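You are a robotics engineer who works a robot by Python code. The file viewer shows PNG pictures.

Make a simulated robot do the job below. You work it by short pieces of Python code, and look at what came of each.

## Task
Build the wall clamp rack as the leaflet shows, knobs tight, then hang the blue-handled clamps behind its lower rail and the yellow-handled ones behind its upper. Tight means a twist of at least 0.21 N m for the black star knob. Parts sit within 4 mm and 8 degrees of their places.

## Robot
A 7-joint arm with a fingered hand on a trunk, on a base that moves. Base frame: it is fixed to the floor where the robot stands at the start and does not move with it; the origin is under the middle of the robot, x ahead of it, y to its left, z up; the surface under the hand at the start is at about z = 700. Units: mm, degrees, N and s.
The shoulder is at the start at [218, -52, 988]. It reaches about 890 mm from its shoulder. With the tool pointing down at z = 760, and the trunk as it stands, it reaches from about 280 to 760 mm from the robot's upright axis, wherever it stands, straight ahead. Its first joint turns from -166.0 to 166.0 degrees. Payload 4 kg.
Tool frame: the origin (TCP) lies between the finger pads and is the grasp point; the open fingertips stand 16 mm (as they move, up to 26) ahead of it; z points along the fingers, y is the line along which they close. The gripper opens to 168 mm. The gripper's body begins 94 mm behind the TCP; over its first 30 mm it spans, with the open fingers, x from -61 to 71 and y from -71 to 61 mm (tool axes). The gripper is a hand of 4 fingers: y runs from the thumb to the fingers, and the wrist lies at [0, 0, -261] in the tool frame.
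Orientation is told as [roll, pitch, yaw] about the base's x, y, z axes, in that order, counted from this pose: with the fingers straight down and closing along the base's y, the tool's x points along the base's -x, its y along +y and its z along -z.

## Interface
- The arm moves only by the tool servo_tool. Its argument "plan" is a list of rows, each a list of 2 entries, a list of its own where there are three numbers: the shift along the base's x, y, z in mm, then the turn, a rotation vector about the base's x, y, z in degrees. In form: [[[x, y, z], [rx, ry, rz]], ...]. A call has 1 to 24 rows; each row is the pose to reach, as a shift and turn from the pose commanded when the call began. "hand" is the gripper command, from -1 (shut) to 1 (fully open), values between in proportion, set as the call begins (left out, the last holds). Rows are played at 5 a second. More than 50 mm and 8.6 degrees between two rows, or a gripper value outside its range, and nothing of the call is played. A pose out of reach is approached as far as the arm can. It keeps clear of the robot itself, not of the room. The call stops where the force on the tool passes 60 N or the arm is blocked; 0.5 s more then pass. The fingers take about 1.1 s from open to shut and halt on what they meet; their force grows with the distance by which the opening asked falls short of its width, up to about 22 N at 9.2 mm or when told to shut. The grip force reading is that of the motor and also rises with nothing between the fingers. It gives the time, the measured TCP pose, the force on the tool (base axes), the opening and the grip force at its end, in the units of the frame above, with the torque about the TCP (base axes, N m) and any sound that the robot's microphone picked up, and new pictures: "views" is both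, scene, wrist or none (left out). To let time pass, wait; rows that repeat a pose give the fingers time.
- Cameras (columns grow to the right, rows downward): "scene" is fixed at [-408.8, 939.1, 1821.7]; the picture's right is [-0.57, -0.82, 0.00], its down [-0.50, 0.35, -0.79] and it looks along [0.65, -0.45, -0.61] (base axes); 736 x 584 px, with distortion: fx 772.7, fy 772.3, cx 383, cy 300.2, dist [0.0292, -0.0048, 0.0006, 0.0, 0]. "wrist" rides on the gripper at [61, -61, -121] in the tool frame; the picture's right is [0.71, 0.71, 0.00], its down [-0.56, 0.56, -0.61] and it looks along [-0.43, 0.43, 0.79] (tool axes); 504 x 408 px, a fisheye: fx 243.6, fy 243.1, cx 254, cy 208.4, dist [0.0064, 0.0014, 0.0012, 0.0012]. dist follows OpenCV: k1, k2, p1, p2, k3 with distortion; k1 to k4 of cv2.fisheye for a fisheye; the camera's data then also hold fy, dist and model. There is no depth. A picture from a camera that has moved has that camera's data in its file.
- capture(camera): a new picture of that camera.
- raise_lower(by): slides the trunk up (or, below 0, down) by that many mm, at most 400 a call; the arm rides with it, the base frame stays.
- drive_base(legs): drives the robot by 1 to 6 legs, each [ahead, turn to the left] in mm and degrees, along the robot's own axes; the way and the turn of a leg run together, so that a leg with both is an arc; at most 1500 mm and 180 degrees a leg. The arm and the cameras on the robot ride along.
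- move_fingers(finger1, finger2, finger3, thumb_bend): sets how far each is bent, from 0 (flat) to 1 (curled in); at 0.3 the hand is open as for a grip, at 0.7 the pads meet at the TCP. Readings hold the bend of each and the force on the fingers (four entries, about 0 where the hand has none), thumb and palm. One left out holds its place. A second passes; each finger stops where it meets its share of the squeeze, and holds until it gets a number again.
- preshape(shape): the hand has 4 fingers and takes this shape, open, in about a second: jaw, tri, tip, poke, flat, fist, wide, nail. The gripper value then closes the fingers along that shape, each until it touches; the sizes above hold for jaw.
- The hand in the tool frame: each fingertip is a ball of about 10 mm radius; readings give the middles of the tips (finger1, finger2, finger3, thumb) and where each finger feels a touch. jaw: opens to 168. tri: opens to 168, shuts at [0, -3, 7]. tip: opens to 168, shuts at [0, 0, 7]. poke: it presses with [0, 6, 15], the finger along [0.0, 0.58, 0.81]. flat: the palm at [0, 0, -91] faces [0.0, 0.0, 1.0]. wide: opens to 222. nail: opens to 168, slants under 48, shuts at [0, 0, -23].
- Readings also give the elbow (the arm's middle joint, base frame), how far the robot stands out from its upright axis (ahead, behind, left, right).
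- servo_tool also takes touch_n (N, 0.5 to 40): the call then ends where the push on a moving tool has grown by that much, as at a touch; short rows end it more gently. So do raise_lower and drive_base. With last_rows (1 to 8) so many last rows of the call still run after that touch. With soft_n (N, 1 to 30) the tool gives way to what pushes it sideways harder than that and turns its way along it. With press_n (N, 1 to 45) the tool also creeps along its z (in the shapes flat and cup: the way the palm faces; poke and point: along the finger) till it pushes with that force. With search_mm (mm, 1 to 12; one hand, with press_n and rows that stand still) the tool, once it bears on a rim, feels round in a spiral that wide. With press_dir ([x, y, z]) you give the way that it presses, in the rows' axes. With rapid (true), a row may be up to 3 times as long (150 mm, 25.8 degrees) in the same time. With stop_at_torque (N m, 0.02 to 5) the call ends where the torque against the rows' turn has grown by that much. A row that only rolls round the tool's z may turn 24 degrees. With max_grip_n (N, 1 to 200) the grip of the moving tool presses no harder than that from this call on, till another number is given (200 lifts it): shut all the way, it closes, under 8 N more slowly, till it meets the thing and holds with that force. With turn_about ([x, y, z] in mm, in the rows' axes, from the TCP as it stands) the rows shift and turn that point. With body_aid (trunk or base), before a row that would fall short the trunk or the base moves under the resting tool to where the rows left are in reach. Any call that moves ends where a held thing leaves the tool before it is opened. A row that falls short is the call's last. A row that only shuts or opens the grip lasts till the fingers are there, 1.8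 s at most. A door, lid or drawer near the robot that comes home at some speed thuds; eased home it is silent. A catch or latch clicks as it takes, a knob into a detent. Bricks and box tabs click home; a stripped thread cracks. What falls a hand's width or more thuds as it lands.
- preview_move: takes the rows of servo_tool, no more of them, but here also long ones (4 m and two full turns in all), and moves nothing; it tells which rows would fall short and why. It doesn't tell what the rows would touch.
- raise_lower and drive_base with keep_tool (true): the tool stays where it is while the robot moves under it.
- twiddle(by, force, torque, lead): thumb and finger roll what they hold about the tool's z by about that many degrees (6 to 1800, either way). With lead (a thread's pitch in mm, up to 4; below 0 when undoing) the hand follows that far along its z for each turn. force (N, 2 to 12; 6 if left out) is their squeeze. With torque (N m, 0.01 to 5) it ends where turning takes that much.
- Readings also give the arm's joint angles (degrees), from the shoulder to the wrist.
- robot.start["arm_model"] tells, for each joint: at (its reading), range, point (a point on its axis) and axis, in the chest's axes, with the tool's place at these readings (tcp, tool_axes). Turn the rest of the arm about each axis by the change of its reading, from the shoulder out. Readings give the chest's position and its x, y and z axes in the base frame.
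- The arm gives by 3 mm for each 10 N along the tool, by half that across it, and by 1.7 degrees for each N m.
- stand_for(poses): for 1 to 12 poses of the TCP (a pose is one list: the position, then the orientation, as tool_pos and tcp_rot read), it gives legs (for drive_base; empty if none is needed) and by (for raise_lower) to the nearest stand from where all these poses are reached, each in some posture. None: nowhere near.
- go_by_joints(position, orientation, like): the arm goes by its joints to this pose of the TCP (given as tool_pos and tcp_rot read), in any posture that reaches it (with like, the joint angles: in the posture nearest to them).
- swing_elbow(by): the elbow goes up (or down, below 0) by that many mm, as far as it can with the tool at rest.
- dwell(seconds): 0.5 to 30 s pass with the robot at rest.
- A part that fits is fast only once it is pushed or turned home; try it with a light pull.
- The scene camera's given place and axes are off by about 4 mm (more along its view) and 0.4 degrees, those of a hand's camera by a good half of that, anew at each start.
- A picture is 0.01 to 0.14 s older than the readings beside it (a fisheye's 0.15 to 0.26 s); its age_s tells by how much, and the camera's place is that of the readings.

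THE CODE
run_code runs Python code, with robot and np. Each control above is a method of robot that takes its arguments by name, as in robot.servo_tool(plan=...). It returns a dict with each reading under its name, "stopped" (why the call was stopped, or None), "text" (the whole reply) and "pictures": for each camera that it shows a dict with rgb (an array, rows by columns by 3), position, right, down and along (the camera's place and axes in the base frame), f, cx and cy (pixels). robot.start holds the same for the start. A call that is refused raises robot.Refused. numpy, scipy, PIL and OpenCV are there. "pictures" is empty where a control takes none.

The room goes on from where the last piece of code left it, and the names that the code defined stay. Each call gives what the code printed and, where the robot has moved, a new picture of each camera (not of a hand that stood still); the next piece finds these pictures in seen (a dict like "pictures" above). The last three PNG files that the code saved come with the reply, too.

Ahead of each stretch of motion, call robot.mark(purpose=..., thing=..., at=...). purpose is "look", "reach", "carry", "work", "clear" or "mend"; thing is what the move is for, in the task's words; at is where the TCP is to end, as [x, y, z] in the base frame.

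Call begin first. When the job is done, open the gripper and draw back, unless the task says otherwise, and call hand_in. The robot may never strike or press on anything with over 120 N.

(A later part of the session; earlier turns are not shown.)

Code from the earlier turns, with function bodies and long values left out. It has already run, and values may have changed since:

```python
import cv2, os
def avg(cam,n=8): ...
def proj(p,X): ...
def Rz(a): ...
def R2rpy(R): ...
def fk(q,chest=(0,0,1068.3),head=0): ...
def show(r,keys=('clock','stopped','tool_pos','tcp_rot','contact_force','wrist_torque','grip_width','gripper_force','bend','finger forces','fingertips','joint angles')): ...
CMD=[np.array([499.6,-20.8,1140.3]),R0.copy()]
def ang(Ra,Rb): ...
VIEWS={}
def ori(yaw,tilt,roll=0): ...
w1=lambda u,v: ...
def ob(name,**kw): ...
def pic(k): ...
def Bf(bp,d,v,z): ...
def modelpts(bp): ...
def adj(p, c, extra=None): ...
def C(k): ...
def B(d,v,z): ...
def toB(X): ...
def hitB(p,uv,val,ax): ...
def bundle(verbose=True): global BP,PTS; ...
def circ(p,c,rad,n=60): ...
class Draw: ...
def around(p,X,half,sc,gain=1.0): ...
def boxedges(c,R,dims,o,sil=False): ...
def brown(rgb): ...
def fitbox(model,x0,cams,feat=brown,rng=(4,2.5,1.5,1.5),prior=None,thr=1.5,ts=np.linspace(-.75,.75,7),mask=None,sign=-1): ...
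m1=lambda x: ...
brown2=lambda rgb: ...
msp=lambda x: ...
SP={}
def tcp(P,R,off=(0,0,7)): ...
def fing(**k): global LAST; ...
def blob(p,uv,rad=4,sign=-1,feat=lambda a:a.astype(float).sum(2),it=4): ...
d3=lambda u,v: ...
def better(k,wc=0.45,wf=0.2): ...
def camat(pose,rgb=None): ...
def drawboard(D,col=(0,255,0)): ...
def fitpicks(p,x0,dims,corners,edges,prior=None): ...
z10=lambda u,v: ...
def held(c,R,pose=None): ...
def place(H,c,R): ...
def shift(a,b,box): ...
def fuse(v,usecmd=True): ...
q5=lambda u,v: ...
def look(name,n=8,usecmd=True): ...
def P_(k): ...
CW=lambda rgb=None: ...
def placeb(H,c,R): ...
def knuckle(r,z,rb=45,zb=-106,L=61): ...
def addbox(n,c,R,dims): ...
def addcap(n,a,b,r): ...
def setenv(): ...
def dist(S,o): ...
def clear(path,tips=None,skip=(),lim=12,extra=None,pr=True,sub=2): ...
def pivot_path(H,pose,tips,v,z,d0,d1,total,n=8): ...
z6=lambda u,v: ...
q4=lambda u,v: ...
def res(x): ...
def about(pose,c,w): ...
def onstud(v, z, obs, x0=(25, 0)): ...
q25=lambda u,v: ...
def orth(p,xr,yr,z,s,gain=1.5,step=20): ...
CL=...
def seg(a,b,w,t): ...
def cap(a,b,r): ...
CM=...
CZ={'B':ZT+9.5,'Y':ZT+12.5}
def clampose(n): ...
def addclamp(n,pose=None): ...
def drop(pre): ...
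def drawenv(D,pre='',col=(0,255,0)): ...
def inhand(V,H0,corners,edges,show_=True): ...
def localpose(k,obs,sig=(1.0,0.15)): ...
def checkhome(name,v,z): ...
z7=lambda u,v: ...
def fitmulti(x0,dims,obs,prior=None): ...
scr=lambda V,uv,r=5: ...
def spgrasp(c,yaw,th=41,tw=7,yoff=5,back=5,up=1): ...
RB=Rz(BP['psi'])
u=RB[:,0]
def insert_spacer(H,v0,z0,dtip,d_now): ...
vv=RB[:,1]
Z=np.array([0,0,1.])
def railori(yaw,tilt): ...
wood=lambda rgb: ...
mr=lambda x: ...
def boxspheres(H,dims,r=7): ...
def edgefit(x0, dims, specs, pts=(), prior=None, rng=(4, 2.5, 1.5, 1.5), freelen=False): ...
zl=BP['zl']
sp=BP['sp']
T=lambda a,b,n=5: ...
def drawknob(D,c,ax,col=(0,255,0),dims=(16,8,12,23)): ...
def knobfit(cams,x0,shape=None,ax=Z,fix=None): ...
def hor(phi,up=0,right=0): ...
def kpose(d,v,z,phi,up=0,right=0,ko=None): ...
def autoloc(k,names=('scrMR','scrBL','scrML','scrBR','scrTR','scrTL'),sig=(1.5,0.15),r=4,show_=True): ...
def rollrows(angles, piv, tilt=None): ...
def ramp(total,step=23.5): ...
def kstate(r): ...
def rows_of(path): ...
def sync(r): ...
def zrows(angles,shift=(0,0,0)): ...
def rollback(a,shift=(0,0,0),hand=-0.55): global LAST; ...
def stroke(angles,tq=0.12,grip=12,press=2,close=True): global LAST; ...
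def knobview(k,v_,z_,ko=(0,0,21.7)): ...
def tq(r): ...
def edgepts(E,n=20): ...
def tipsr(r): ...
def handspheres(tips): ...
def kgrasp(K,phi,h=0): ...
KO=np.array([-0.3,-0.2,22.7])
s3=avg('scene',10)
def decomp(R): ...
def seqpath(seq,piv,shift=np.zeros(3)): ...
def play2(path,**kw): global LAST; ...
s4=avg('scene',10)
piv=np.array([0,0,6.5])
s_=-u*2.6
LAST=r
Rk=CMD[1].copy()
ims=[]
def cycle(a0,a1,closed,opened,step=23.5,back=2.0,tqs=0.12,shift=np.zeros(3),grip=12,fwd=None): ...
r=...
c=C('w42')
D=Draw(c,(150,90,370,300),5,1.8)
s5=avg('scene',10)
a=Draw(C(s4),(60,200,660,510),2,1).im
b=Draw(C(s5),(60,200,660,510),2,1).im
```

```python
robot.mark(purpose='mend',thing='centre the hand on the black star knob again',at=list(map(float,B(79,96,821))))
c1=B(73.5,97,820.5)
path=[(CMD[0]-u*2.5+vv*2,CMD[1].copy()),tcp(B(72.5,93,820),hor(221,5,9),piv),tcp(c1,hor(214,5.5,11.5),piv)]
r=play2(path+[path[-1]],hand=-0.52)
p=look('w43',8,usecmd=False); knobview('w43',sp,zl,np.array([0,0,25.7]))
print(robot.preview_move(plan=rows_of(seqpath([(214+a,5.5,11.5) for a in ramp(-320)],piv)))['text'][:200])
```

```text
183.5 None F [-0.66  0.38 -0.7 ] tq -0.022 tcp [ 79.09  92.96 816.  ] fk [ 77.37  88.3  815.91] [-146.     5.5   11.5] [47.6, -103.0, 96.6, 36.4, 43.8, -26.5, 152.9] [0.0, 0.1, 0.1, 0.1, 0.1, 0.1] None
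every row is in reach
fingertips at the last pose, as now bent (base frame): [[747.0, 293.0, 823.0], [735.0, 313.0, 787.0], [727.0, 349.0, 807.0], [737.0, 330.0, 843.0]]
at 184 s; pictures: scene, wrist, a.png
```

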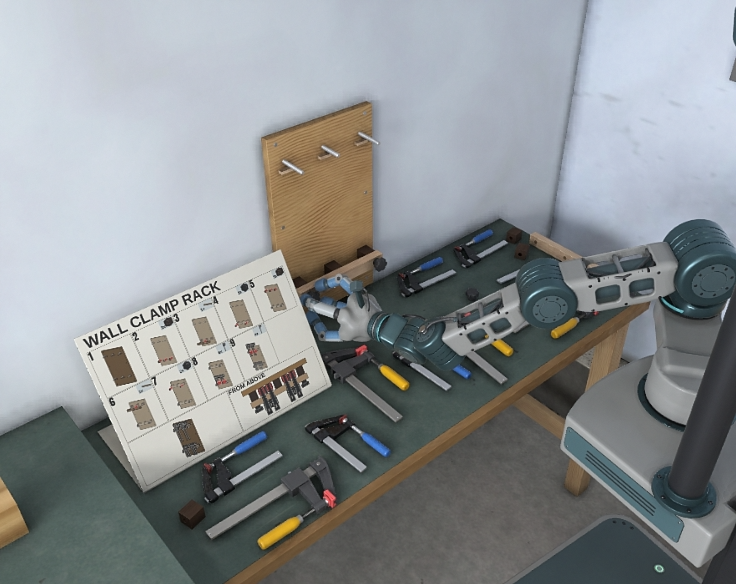

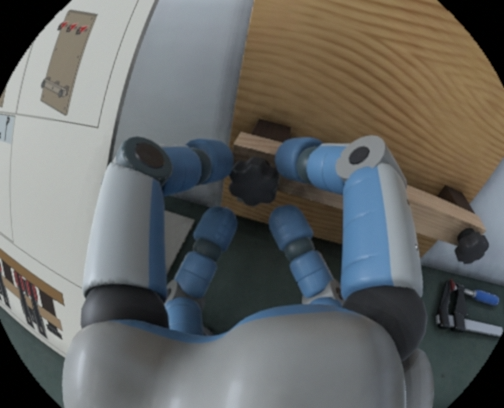

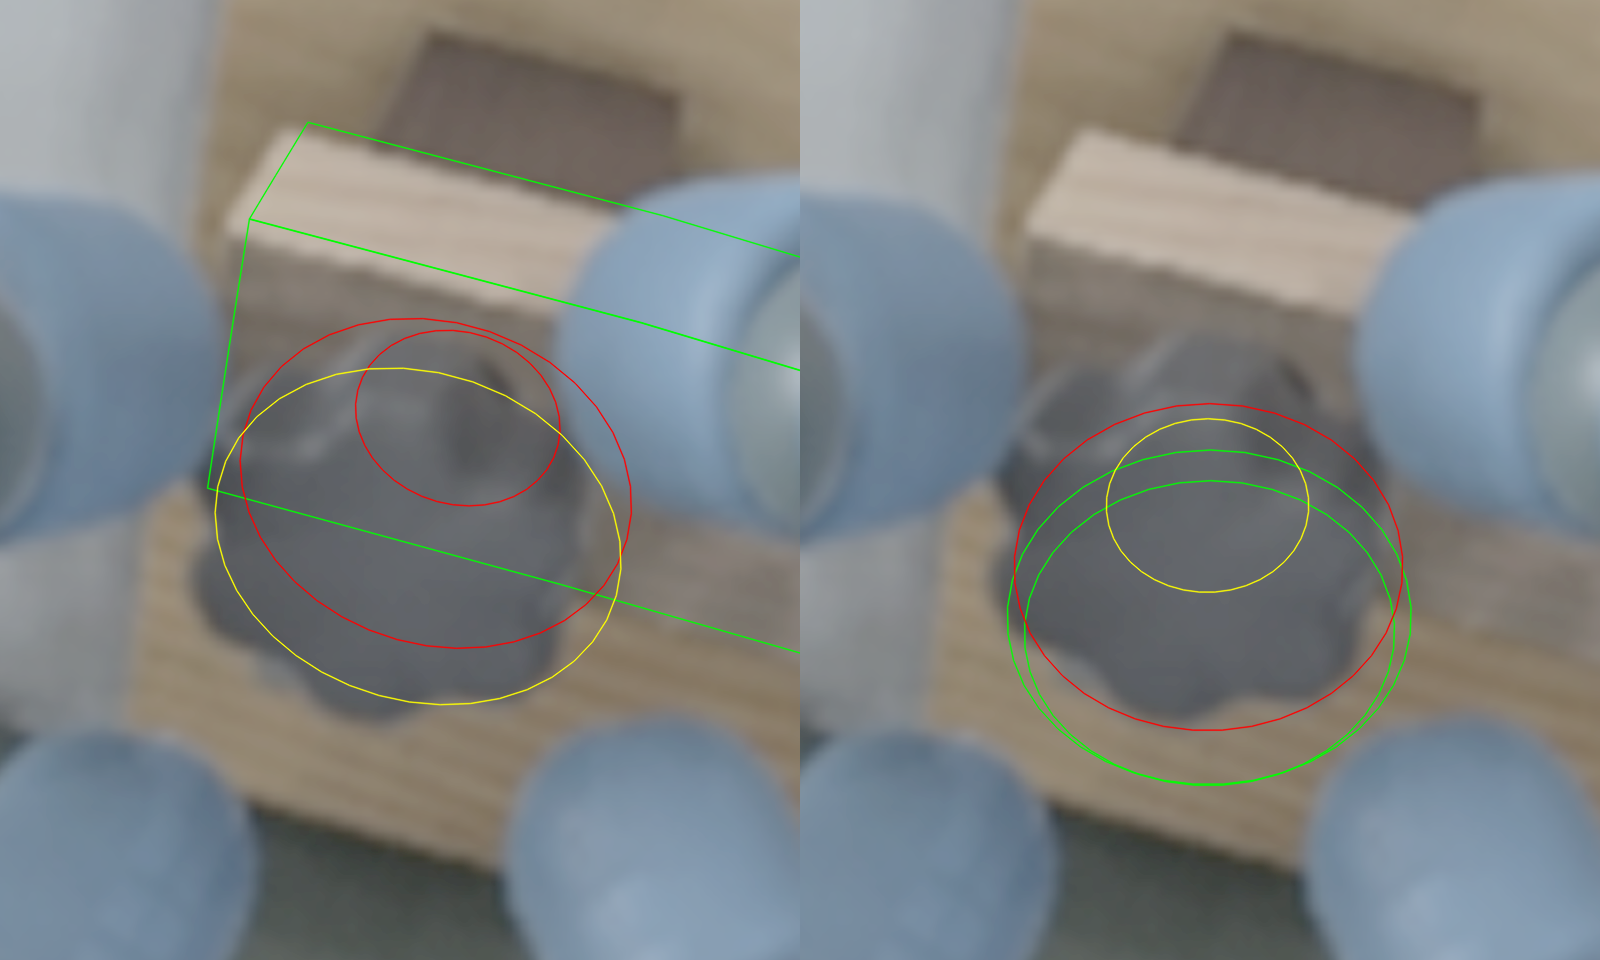

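```python
robot.mark(purpose='work',thing='screw black star knob onto lower left stud',at=list(map(float,B(77,96,821))))
r=play2(seqpath([(212,5.5,11.5)],piv,Z*5.2+vv*2.6-u*.3),hand=-0.56)
r=play2(seqpath([(212+a,5.5,11.5) for a in ramp(-312)],piv))
r=play2(seqpath([(-100,4.5,7.5)],piv,u*2.5),hand=-1)
pth=seqpath([(-100+a,4.5,7.5) for a in [0]+ramp(300)],piv); t=robot.preview_move(plan=rows_of(pth))['text']; print(t[:200],r["joints allow a turn about the tool's z of"])
p=look('w44',8,usecmd=False); knobview('w44',sp,zl,np.array([0,0,22.7]))
```

```text
184.2 None F [-0.22 -0.18  0.  ] tq 0.028 tcp [ 79.82  95.36 820.4 ] fk [ 77.47  90.06 820.99] [-148.     5.5   11.5] [47.4, -103.1, 95.9, 36.9, 44.3, -26.3, 151.2] [0.1, 0.0, 0.0, 0.0, 0.0, 0.1] None
187.7 None F [-1.05 -0.38  0.4 ] tq -0.013 tcp [ 80.49  95.64 820.3 ] fk [ 77.63  89.8  821.85] [-100.     5.5   11.5] [-6.9, -44.6, 78.3, 94.1, 67.9, -53.5, -121.9] [0.1, 0.1, 0.0, 0.1, 0.0, 0.1] None
189.0 None F [-0.18  1.93 -0.1 ] tq 0.015 tcp [ 76.68  96.41 820.4 ] fk [ 75.36  91.17 821.16] [-100.     4.5    7.5] [-9.2, -44.2, 80.5, 90.3, 70.8, -47.7, -120.0] [9.3, 11.0, 9.3, 0.0, 12.5, 0.0] None
every row is in reach
fingertips at the last pose, as now bent (base frame): [[741.0, 317.0, 840.0], [742.0, 304.0, 812.0], [734.0, 331.0, 799.0], [734.0, 343.0, 827.0]] [340.0, -50.0]
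at 189 s; pictures: scene, wrist, a.png
```

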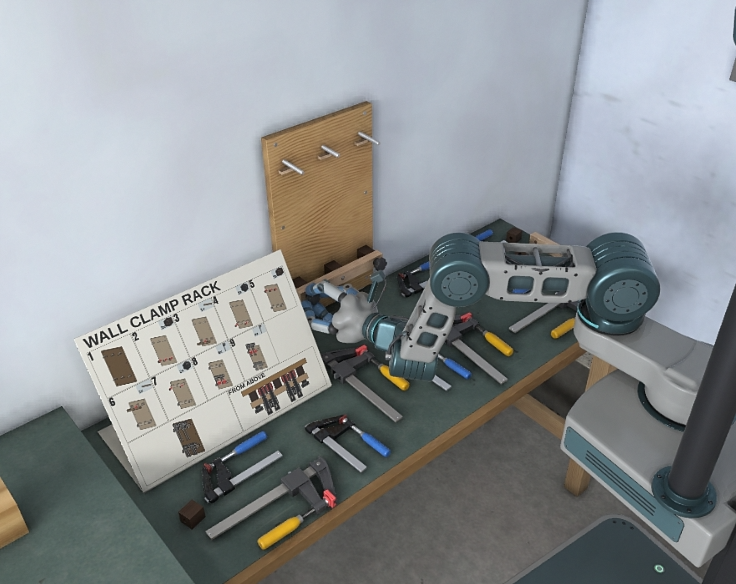

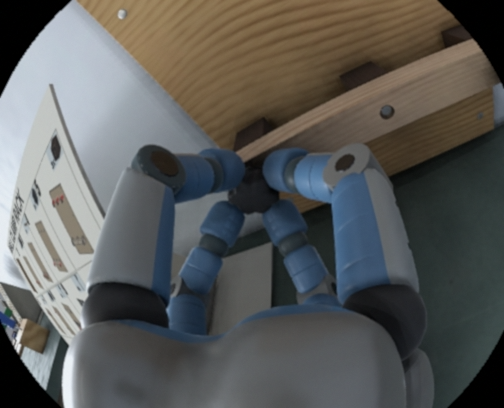

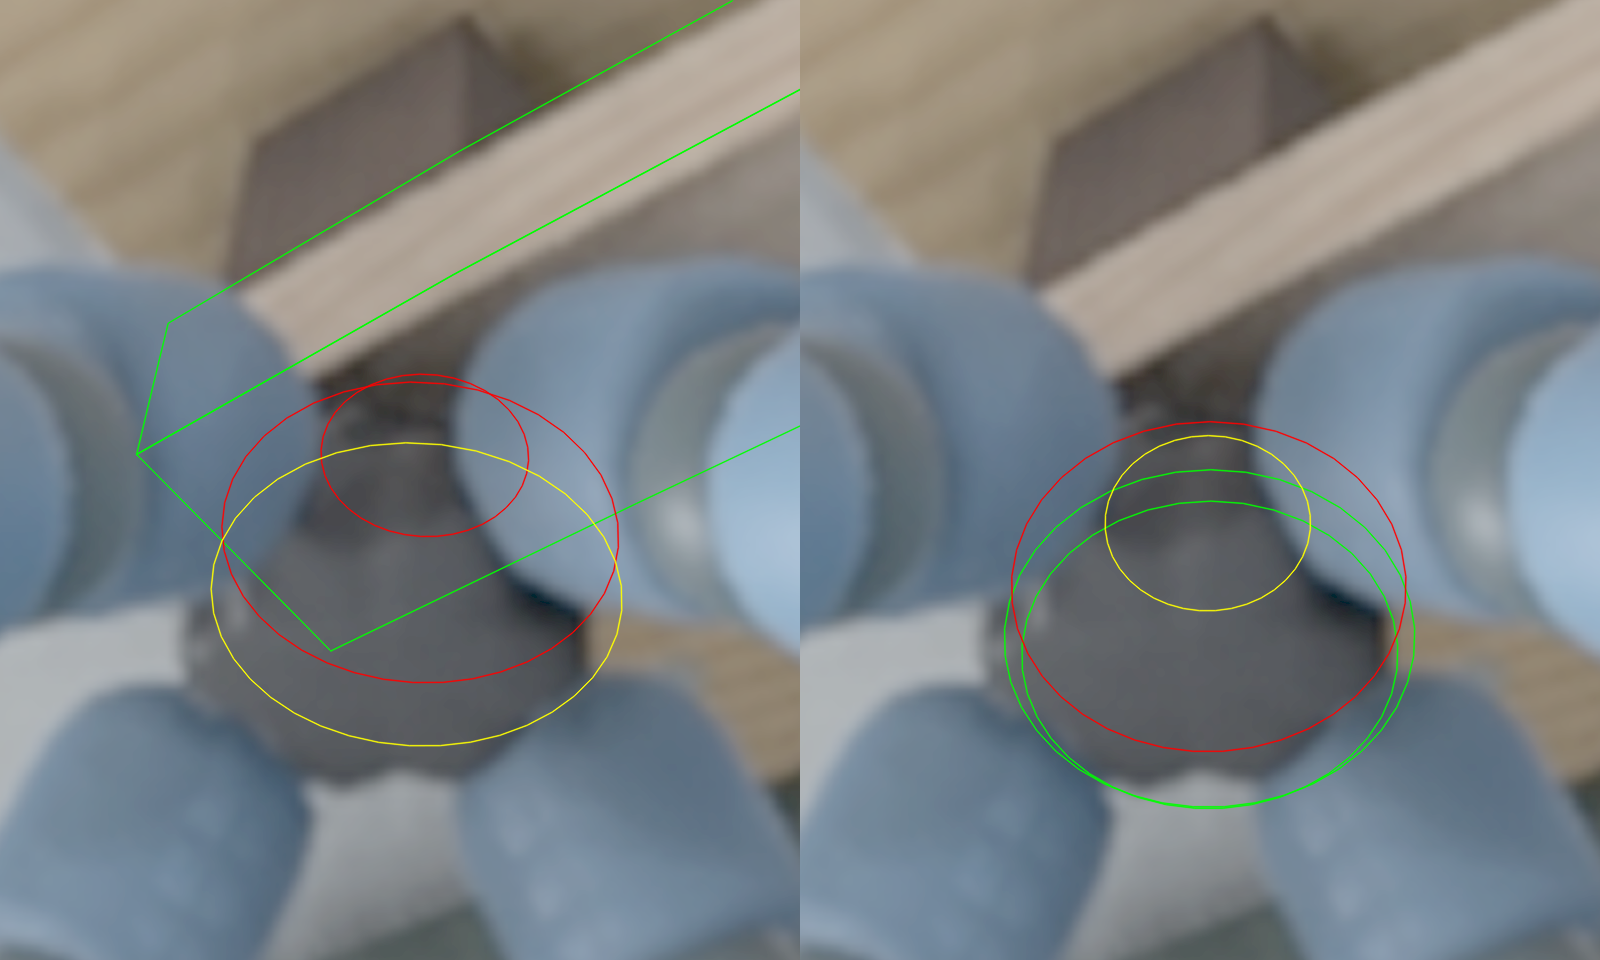

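```python
r=play2(seqpath([(-100+a,4.5,7.5) for a in ramp(300,21)],piv,CMD[1]@np.array([-.4,-1.8,0])),press_n=2,stop_at_torque=0.13)
print(r["joints allow a turn about the tool's z of"],r['fingertips'],r.get('touch'))
```

```text
192.7 None F [-2.2  -1.66 -3.2 ] tq 0.023 tcp [ 77.6   95.41 822.  ] fk [ 73.72  90.86 822.1 ] [-160.     4.5    7.5] [37.4, -96.2, 95.4, 40.9, 53.3, -25.6, 146.7] [12.3, 12.1, 8.3, 0.0, 10.5, 0.0] None
[40.0, -350.0] [[20.5, 0.0, 5.6], [0.3, 21.5, 5.6], [-22.0, 0.0, 6.1], [0.2, -21.7, 7.4]] [[14.3, 0.4, 5.7], [-1.2, 13.9, 6.3], [-15.5, -0.8, 5.1], [1.2, -15.3, 6.1]]
at 193 s; pictures: scene, wrist
```

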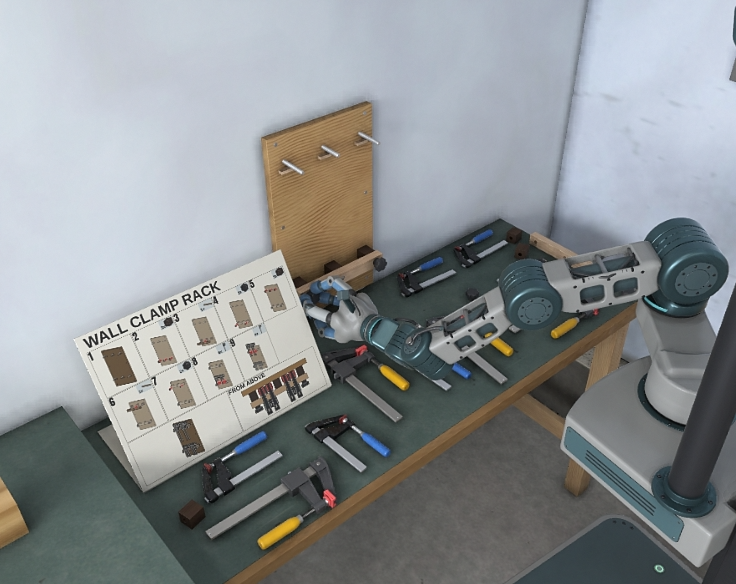

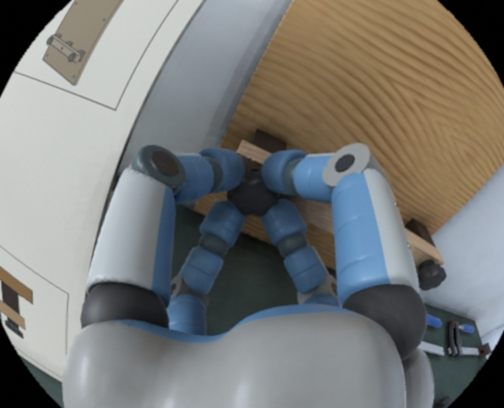

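```python
def cycle(a0,a1,closed,opened,step=21,back=2.0,tqs=0.13,shift=np.zeros(3),grip=12):
    ph=decomp(CMD[1])[0]; ph+=360*round((a0-ph)/360)
    if opened!=closed:
        play2(seqpath([(ph,*opened)],piv,shift-u*back),hand=-0.57)
        r=play2(seqpath([(ph+a,*opened) for a in ramp(a1-ph)],piv))
        r=play2(seqpath([(a1,*closed)],piv,u*back),hand=-1,max_grip_n=grip); first=[]
    else:
        r=play2(seqpath([(ph+a,*opened) for a in [0]+ramp(a1-ph)],piv,shift),hand=-0.55); first=[0]
    allow=r["joints allow a turn about the tool's z of"][0]; T=min(a0-a1,allow-35); print('allow',allow,'turn',T)
    return play2(seqpath([(a1+a,*closed) for a in first+ramp(T,step)],piv),hand=-1,max_grip_n=grip,press_n=2,stop_at_torque=tqs)
r=cycle(200,-108.6,(4.5,7.5),(5.5,11.5),shift=-u*.6)
```

```text
194.2 None F [0.06 0.5  0.2 ] tq -0.006 tcp [ 79.74  96.06 821.8 ] fk [ 76.67  90.24 821.08] [-160.     5.5   11.5] [42.8, -99.1, 92.1, 45.8, 46.9, -29.4, 143.6] [0.0, 0.1, 0.1, 0.0, 0.0, 0.1] None
198.3 None F [ 0.3  -0.03  0.1 ] tq -0.013 tcp [ 77.98  97.37 822.1 ] fk [ 77.32  91.02 821.06] [-108.6    5.5   11.5] [-10.1, -40.3, 78.5, 94.5, 67.7, -54.5, -130.3] [0.0, 0.0, 0.0, 0.0, 0.0, 0.1] None
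199.0 None F [-1.71  0.9   0.  ] tq 0.02 tcp [ 77.68  97.33 822.1 ] fk [ 75.96  91.47 821.8 ] [-108.6    4.5    7.5] [-12.2, -40.0, 80.5, 91.3, 71.0, -49.3, -127.8] [0.3, 1.8, 1.6, 0.1, 2.4, 0.0] None
allow 340.0 turn 305.0
202.6 None F [-1.46 -0.44 -0.2 ] tq 0.043 tcp [ 75.87  97.33 820.8 ] fk [ 74.02  91.22 821.12] [-163.6    4.5    7.5] [34.1, -93.1, 93.8, 45.8, 54.8, -27.4, 145.7] [12.4, 12.9, 9.0, 0.1, 9.7, 0.0] None
at 203 s; pictures: scene, wrist
```

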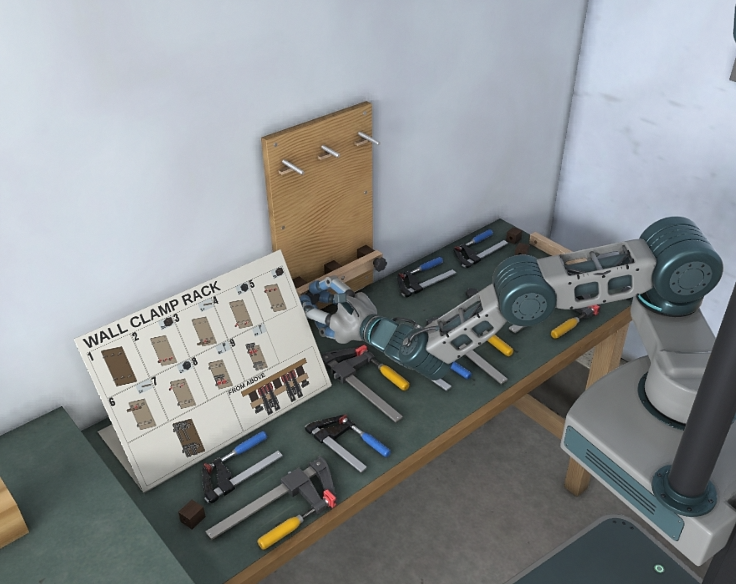

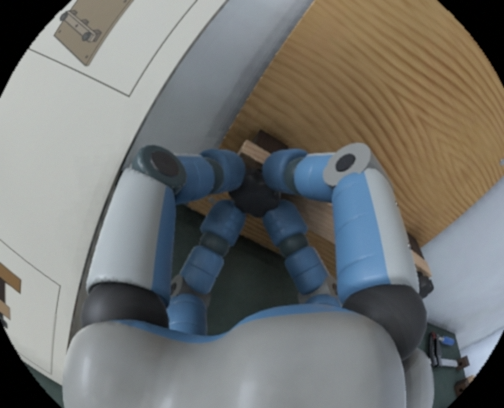

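```python
r=cycle(196,-61,(4.5,7.5),(5.5,11.5),step=18,shift=-u*.6,tqs=0.14)
print(r["joints allow a turn about the tool's z of"],r['fingertips'],r.get('touch'))
```

```text
203.8 None F [0.24 0.37 0.2 ] tq 0.032 tcp [ 77.6   97.22 821.6 ] fk [ 75.97  91.33 822.17] [-163.6    5.5   11.5] [38.5, -95.3, 90.9, 50.1, 49.3, -31.5, 143.3] [0.1, 0.0, 0.1, 0.1, 0.0, 0.0] None
206.8 None F [-0.52 -0.14 -0.3 ] tq 0.002 tcp [ 76.52  97.8  820.8 ] fk [ 76.05  90.97 820.65] [-61.    5.5  11.5] [-7.0, -43.8, 79.4, 92.7, 67.3, -54.9, -83.7] [0.1, 0.0, 0.1, 0.0, 0.0, 0.1] None
208.1 None F [-2.06  0.44 -0.7 ] tq 0.011 tcp [ 74.43  97.66 820.7 ] fk [ 73.8   92.05 820.73] [-61.    4.5   7.5] [-9.3, -43.5, 81.6, 88.9, 70.6, -48.9, -81.2] [7.7, 8.1, 6.5, 0.0, 8.9, 0.0] None
allow 300.0 turn 257
210.5 stopped in row 9: the torque grew by the amount asked; the commanded pose is now the measured one F [0.41 0.05 0.1 ] tq 0.015 tcp [ 74.54  96.67 821.3 ] fk [ 72.93  91.23 821.65] [65.5  3.2  7.1] [8.6, -66.4, 86.3, 74.2, 67.6, -40.8, 36.3] [9.8, 11.7, 10.7, 0.0, 11.7, 0.1] None
[170.0, -220.0] [[21.6, 0.5, 5.6], [0.0, 20.3, 5.8], [-20.4, 0.3, 5.9], [0.1, -22.0, 5.3]] [[14.9, -0.6, 5.1], [1.1, 14.8, 5.6], [-14.0, 2.0, 7.0], [-0.7, -15.0, 6.2]]
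at 210 s; pictures: scene, wrist
```

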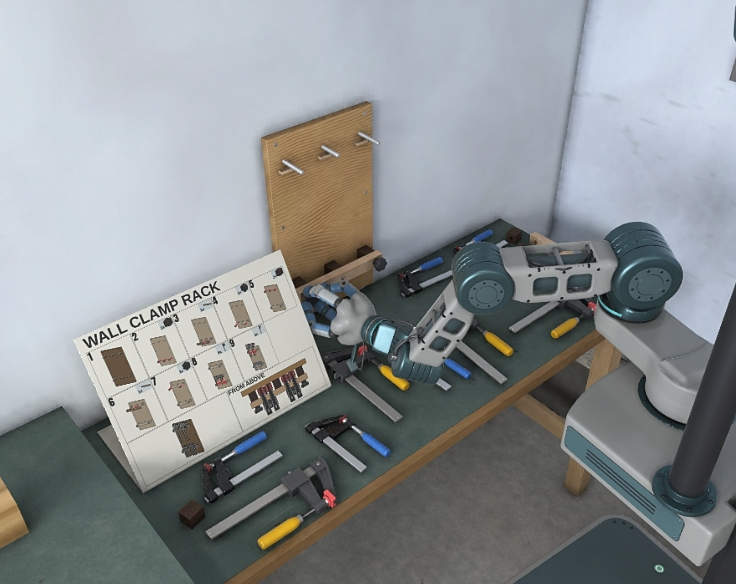

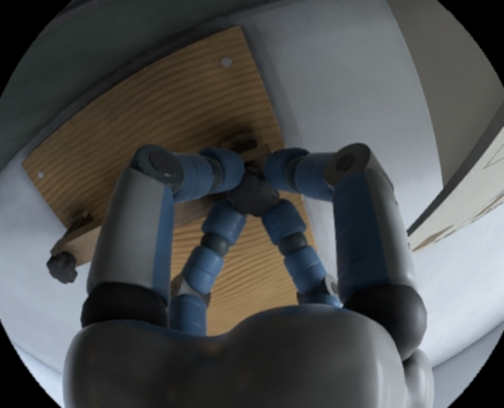

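```python
r=play2(seqpath([(69,4.8,7.5)]+[(a,4.8,7.5) for a in(73,77,81,85,85)],piv),stop_at_torque=0.36)
print(r['wrist_torque'],r.get('touch'))
s6=avg('scene',10); a=Draw(C(s3),(260,280,460,440),5,1).im; b=Draw(C(s6),(260,280,460,440),5,1).im
cv2.imwrite('b.png',np.hstack([a,b])[...,::-1])
```

```text
211.6 stopped in row 4: the torque grew by the amount asked; the commanded pose is now the measured one F [ 0.42 -0.75  0.2 ] tq 0.204 tcp [ 74.43  96.76 821.4 ] fk [ 73.09  91.33 821.53] [73.8  4.6  7.3] [10.3, -68.1, 84.6, 75.1, 65.2, -39.8, 42.5] [9.2, 12.2, 10.4, 0.0, 11.4, 0.0] None
[-0.18, -0.15, -0.08] [[15.0, -0.4, 5.0], [0.5, 14.1, 5.9], [-13.8, 0.1, 5.5], [-0.5, -15.5, 5.8]]
at 212 s; pictures: scene, wrist, b.png
```

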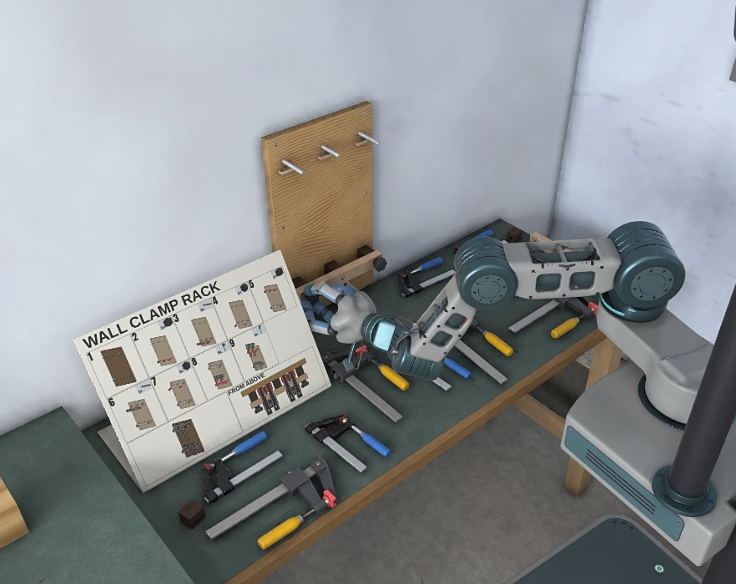

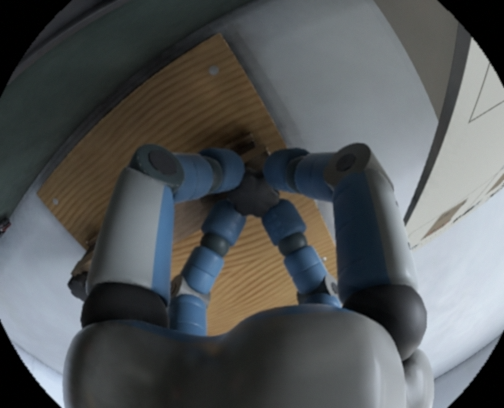

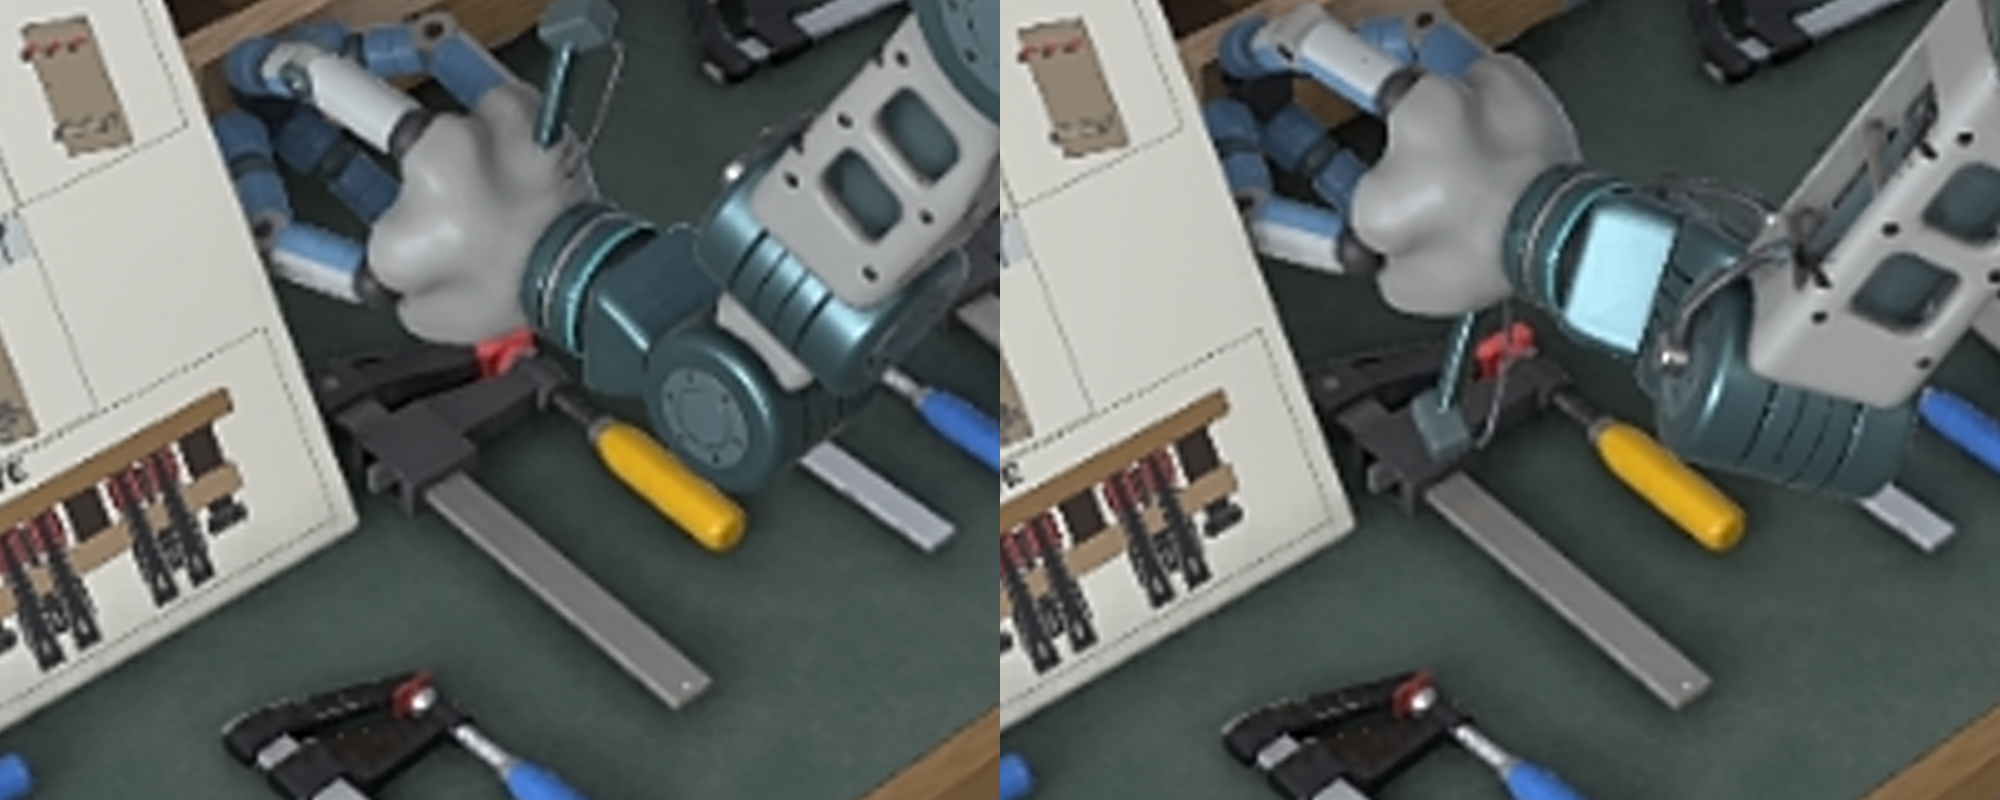

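```python
r=play2(seqpath([(a,4.8,7.4) for a in(76.5,79.5,82,82)],piv)); print(r['wrist_torque'],r.get('touch'))
if tq(r)<0.29: r=play2(seqpath([(a,4.8,7.4) for a in(85.5,89,89)],piv)); print(r['wrist_torque'],r.get('touch'))
```

```text
213.7 None F [ 3.47 -0.5  -2.4 ] tq 0.434 tcp [ 74.54  96.67 821.4 ] fk [ 72.9   91.15 821.94] [82.   4.8  7.4] [11.9, -69.8, 84.5, 74.4, 64.4, -39.4, 49.5] [9.5, 11.7, 10.2, 0.0, 12.0, 0.0] None
[-0.4, -0.2, -0.01] [[15.0, 0.3, 5.2], [0.3, 14.7, 6.0], [-13.7, -0.5, 6.7], [-0.2, -15.4, 5.8]]
at 214 s; pictures: scene, wrist
```

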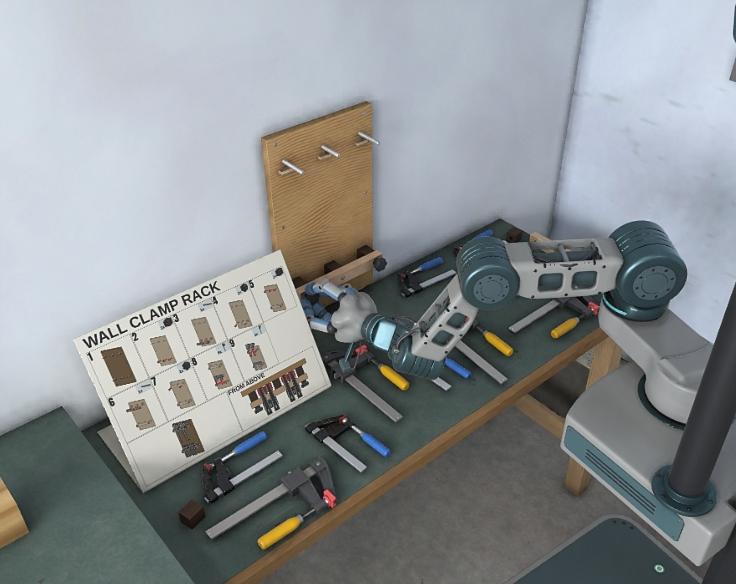

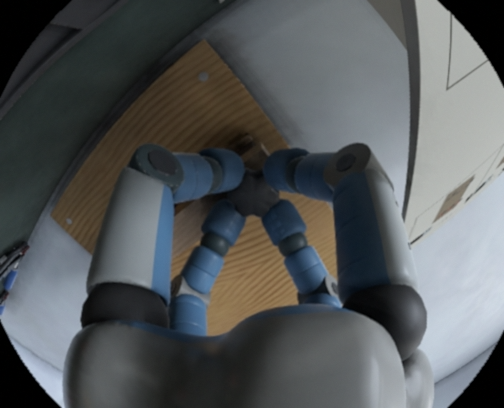

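```python
zu=BP['zu']
def P6(pose): return [float(x) for x in pose[0]]+[float(x) for x in R2rpy(pose[1])]
g4=spgrasp(SP[4][:3],SP[4][3],up=.5); H0=held(SP[4][:3],Rz(SP[4][3]),g4)
ins={v_:place(H0,B(16,v_,zu),RB) for v_ in(-sp,0,sp)}; pre={v_:place(H0,B(85,v_,zu),RB) for v_ in(-sp,0,sp)}
g5=spgrasp(SP[5][:3],SP[5][3],up=.5); g6=spgrasp(SP[6][:3],SP[6][3],up=.5); g6f=spgrasp(SP[6][:3],SP[6][3]-180,up=.5)
def sf(name,poses):
    try: r=robot.stand_for(poses=[P6(p) for p in poses]); print(name,r['text'][:300].replace('\n',' | '))
    except Exception as e: print(name,'ERR',e)
sf('insR',[ins[-sp]]); sf('insM',[ins[0]]); sf('insL',[ins[sp]]); sf('g4 g5',[g4,g5]); sf('g6',[g6]); sf('g6f',[g6f])
sf('g4 g5 ins',[g4,g5]+list(ins.values())); sf('all',[g4,g5,g6]+list(ins.values()))
D=Draw(C(s6),(400,150,736,584),3,1.1)
for z_ in(0,300,700):
    D.ring([0,0,z_],Z,267,(255,0,0))
D.line([B(458,-595,702),B(458,615,702)]); D.line([B(458,-595,0),B(458,615,0)],(255,255,0)); D.save('a.png')
```

```text
insR legs: [[75.0, 0.0]] | by: 0.0
insM legs: [[0.0, 45.0], [106.1, 0.0], [0.0, -45.0]] | by: 0.0
insL legs: [[0.0, 63.4], [167.7, 0.0], [0.0, -63.4]] | by: 0.0
g4 g5 legs: [] | by: 0.0
g6 legs: [[0.0, 45.0], [212.1, 0.0], [0.0, -45.0]] | by: 0.0
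g6f legs: [[0.0, -90.0], [-450.0, 0.0], [0.0, 90.0]] | by: 0.0
g4 g5 ins legs: [[0.0, 45.0], [106.1, 0.0], [0.0, -45.0]] | by: 0.0
all legs: [[0.0, 45.0], [212.1, 0.0], [0.0, -45.0]] | by: 0.0
at 214 s; pictures: scene, wrist, a.png
```

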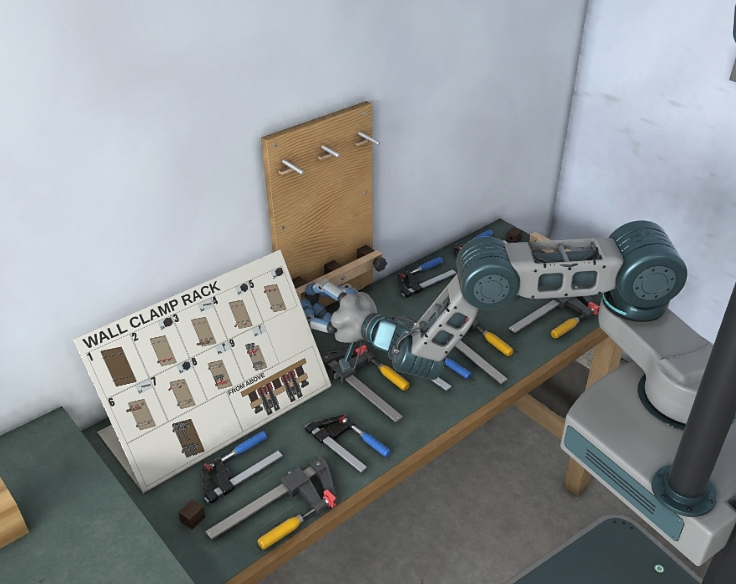

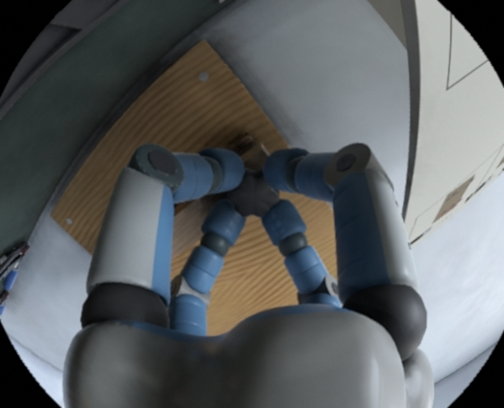

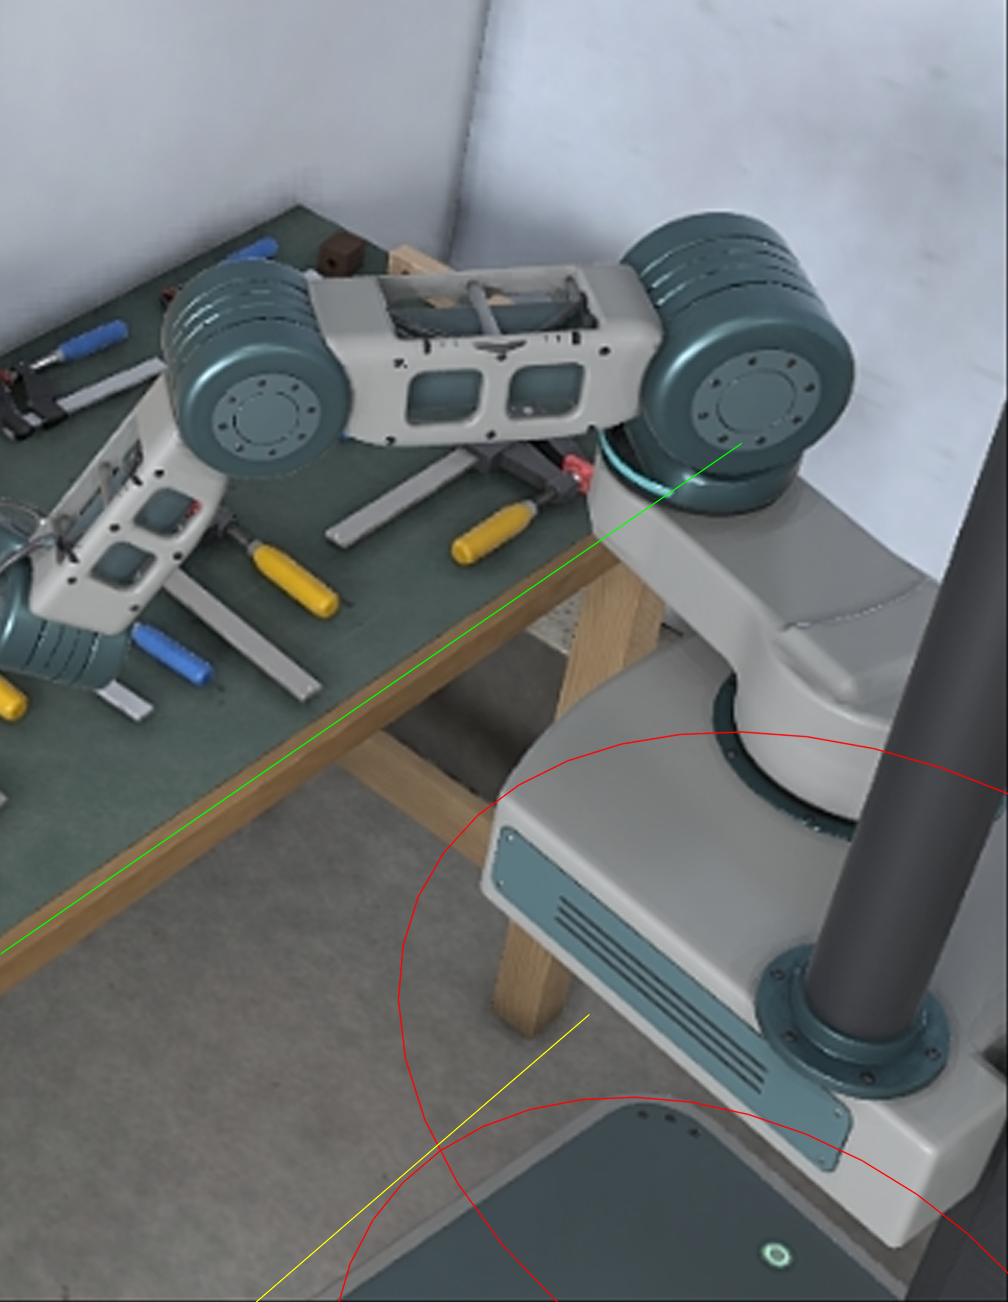

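```python
for k,v_ in CM.items():
    print(k)
    for n,o in v_.items(): print('  ',n,o[0],np.round(o[1],1),(np.round(np.degrees(np.arctan2(o[2][1,0],o[2][0,0])),1) if o[0]=='b' else np.round(o[2],1)),o[3])
# best views of each clamp head
for n in CL:
    c0,Rc=clampose(n); P=c0+Rc@np.array([45,30,0]); L=[]
    for k in VIEWS:
        c=C(k); d=P-c['position']; dist_=np.linalg.norm(d); uv=proj(c,P)[0]
        if 25<uv[0]<480 and 15<uv[1]<300 and not(90<uv[0]<420 and uv[1]>140): L.append((round(dist_),k,round(np.degrees(np.arccos(-d[2]/dist_)))))
    print(n,sorted(L)[:7])
```

```text
B
   bar b [80.  0.  0.] 0.0 [160.  17.   5.]
   fj b [11.  0.  0.] 90.0 [24. 16. 14.]
   fj2 b [21. 36.  0.] 69.0 [55.71 13.   13.  ]
   pad b [36.  56.5  0. ] 90.0 [21.  8. 17.]
   col b [41.  0.  0.] 90.0 [22. 20. 14.]
   arm b [50.  30.5  0. ] 81.3 [39.46 22.   12.  ]
   boss b [53. 57.  0.] 90.0 [16. 18. 16.]
   screw c [62. 57.  0.] [90. 57.  0.] 4.5
   handle c [101.  57.   0.] [151.  57.   0.] 9.8
Y
   bar b [121.5   0.    0. ] 0.0 [243.  20.   6.]
   fj b [13. -1.  0.] 90.0 [28. 26. 18.]
   fj2 b [25. 43.  0.] 71.6 [69.57 19.   18.  ]
   pad b [39.  69.5  0. ] 90.0 [29. 14. 26.]
   col b [65.5 -1.   0. ] 90.0 [36. 41. 22.]
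   arm b [61.5 40.   0. ] 88.8 [46.01 23.   14.  ]
   boss b [63. 72.  0.] 90.0 [18. 24. 18.]
   pin c [ 65. -19.   0.] [ 65. -22.   0.] 3
   screw c [75. 72.  0.] [104.  72.   0.] 4.5
   handle c [118.  72.   0.] [176.  72.   0.] 11.5
Y1 [(131, 'w3', 58), (131, 'w3b', 58), (164, 'w2', 45), (166, 'w30', 39), (204, 'w29', 31), (260, 'w1', 28), (288, 'w20', 79)]
Y2 [(180, 'w36', 43), (183, 'w21', 29), (252, 'w4', 45), (252, 'w6', 52), (254, 'w5', 52), (254, 'w5b', 52), (262, 'w26', 33)]
Y3 [(226, 'w12', 74), (575, 'w0', 18)]
Y4 []
B1 [(159, 'w30', 34), (199, 'w29', 26), (210, 'w33', 46), (216, 'w31', 49), (216, 'w32', 49), (223, 'w34', 40), (230, 'w35', 39)]
B2 [(267, 'w3', 74), (267, 'w3b', 74), (289, 'w2', 66), (383, 'w1', 53), (571, 'w23', 65)]
B3 [(312, 'w12', 78), (328, 'w11', 72), (606, 'w24', 73), (614, 'w0', 27)]
B4 [(286, 'w23', 31), (316, 'w1', 43)]
B5 [(350, 'w25', 71), (359, 'w23', 47)]
B6 []
at 214 s; pictures: none, as the robot has not moved
```

```python
def clampview(n,k,ar=(-15,200),br=(-35,100),sc=5,gain=1.8,cz=0,pose=None,model=False):
    c0,Rc=pose or clampose(n); cam=C(k)
    A,Bm=np.meshgrid(np.arange(ar[0],ar[1],1/sc),np.arange(br[1],br[0],-1/sc))
    P=c0+np.stack([A.ravel(),Bm.ravel(),np.full(A.size,cz)],1)@Rc.T
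    uv=proj(cam,P).astype(np.float32); im=cv2.remap(cam['rgb'],uv[:,0].reshape(A.shape),uv[:,1].reshape(A.shape),cv2.INTER_CUBIC)
    im=(255*np.clip(im/255.,0,1)**(1/gain)).astype(np.uint8).copy()
    for a in range(0,int(ar[1]),20):
        x=int((a-ar[0])*sc); cv2.line(im,(x,0),(x,10),(255,255,0),1); cv2.putText(im,str(a),(x-8,24),0,.45,(255,255,0),1)
        for b in range(-20,int(br[1]),20): cv2.circle(im,(x,int((br[1]-b)*sc)),2,(255,255,0),-1)
    for b in range(-20,int(br[1]),20): cv2.putText(im,str(b),(2,int((br[1]-b)*sc)+4),0,.45,(255,255,0),1)
    cv2.putText(im,n+' '+(k if isinstance(k,str) else '')+str((Rc.T@(cam['position']-c0)).round()),(im.shape[1]-300,im.shape[0]-10),0,.55,(0,255,255),1)
    return im
cv2.imwrite('a.png',np.vstack([np.hstack([clampview('B1','w30',ar=(-15,170)),clampview('B1','w29',ar=(-15,170))]),np.hstack([clampview('B1','w35',ar=(-15,170)),clampview('B4','w23',ar=(-15,170))])])[...,::-1])
cv2.imwrite('b.png',np.vstack([np.hstack([clampview('Y2','w21',ar=(-15,170)),clampview('Y2','w26',ar=(-15,170))]),np.hstack([clampview('Y1','w29',ar=(-15,170)),clampview('Y1','w30',ar=(-15,170))])])[...,::-1])
print(CZ)
```

```text
{'B': 712.0, 'Y': 715.0}
at 214 s; pictures: a.png, b.png
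```

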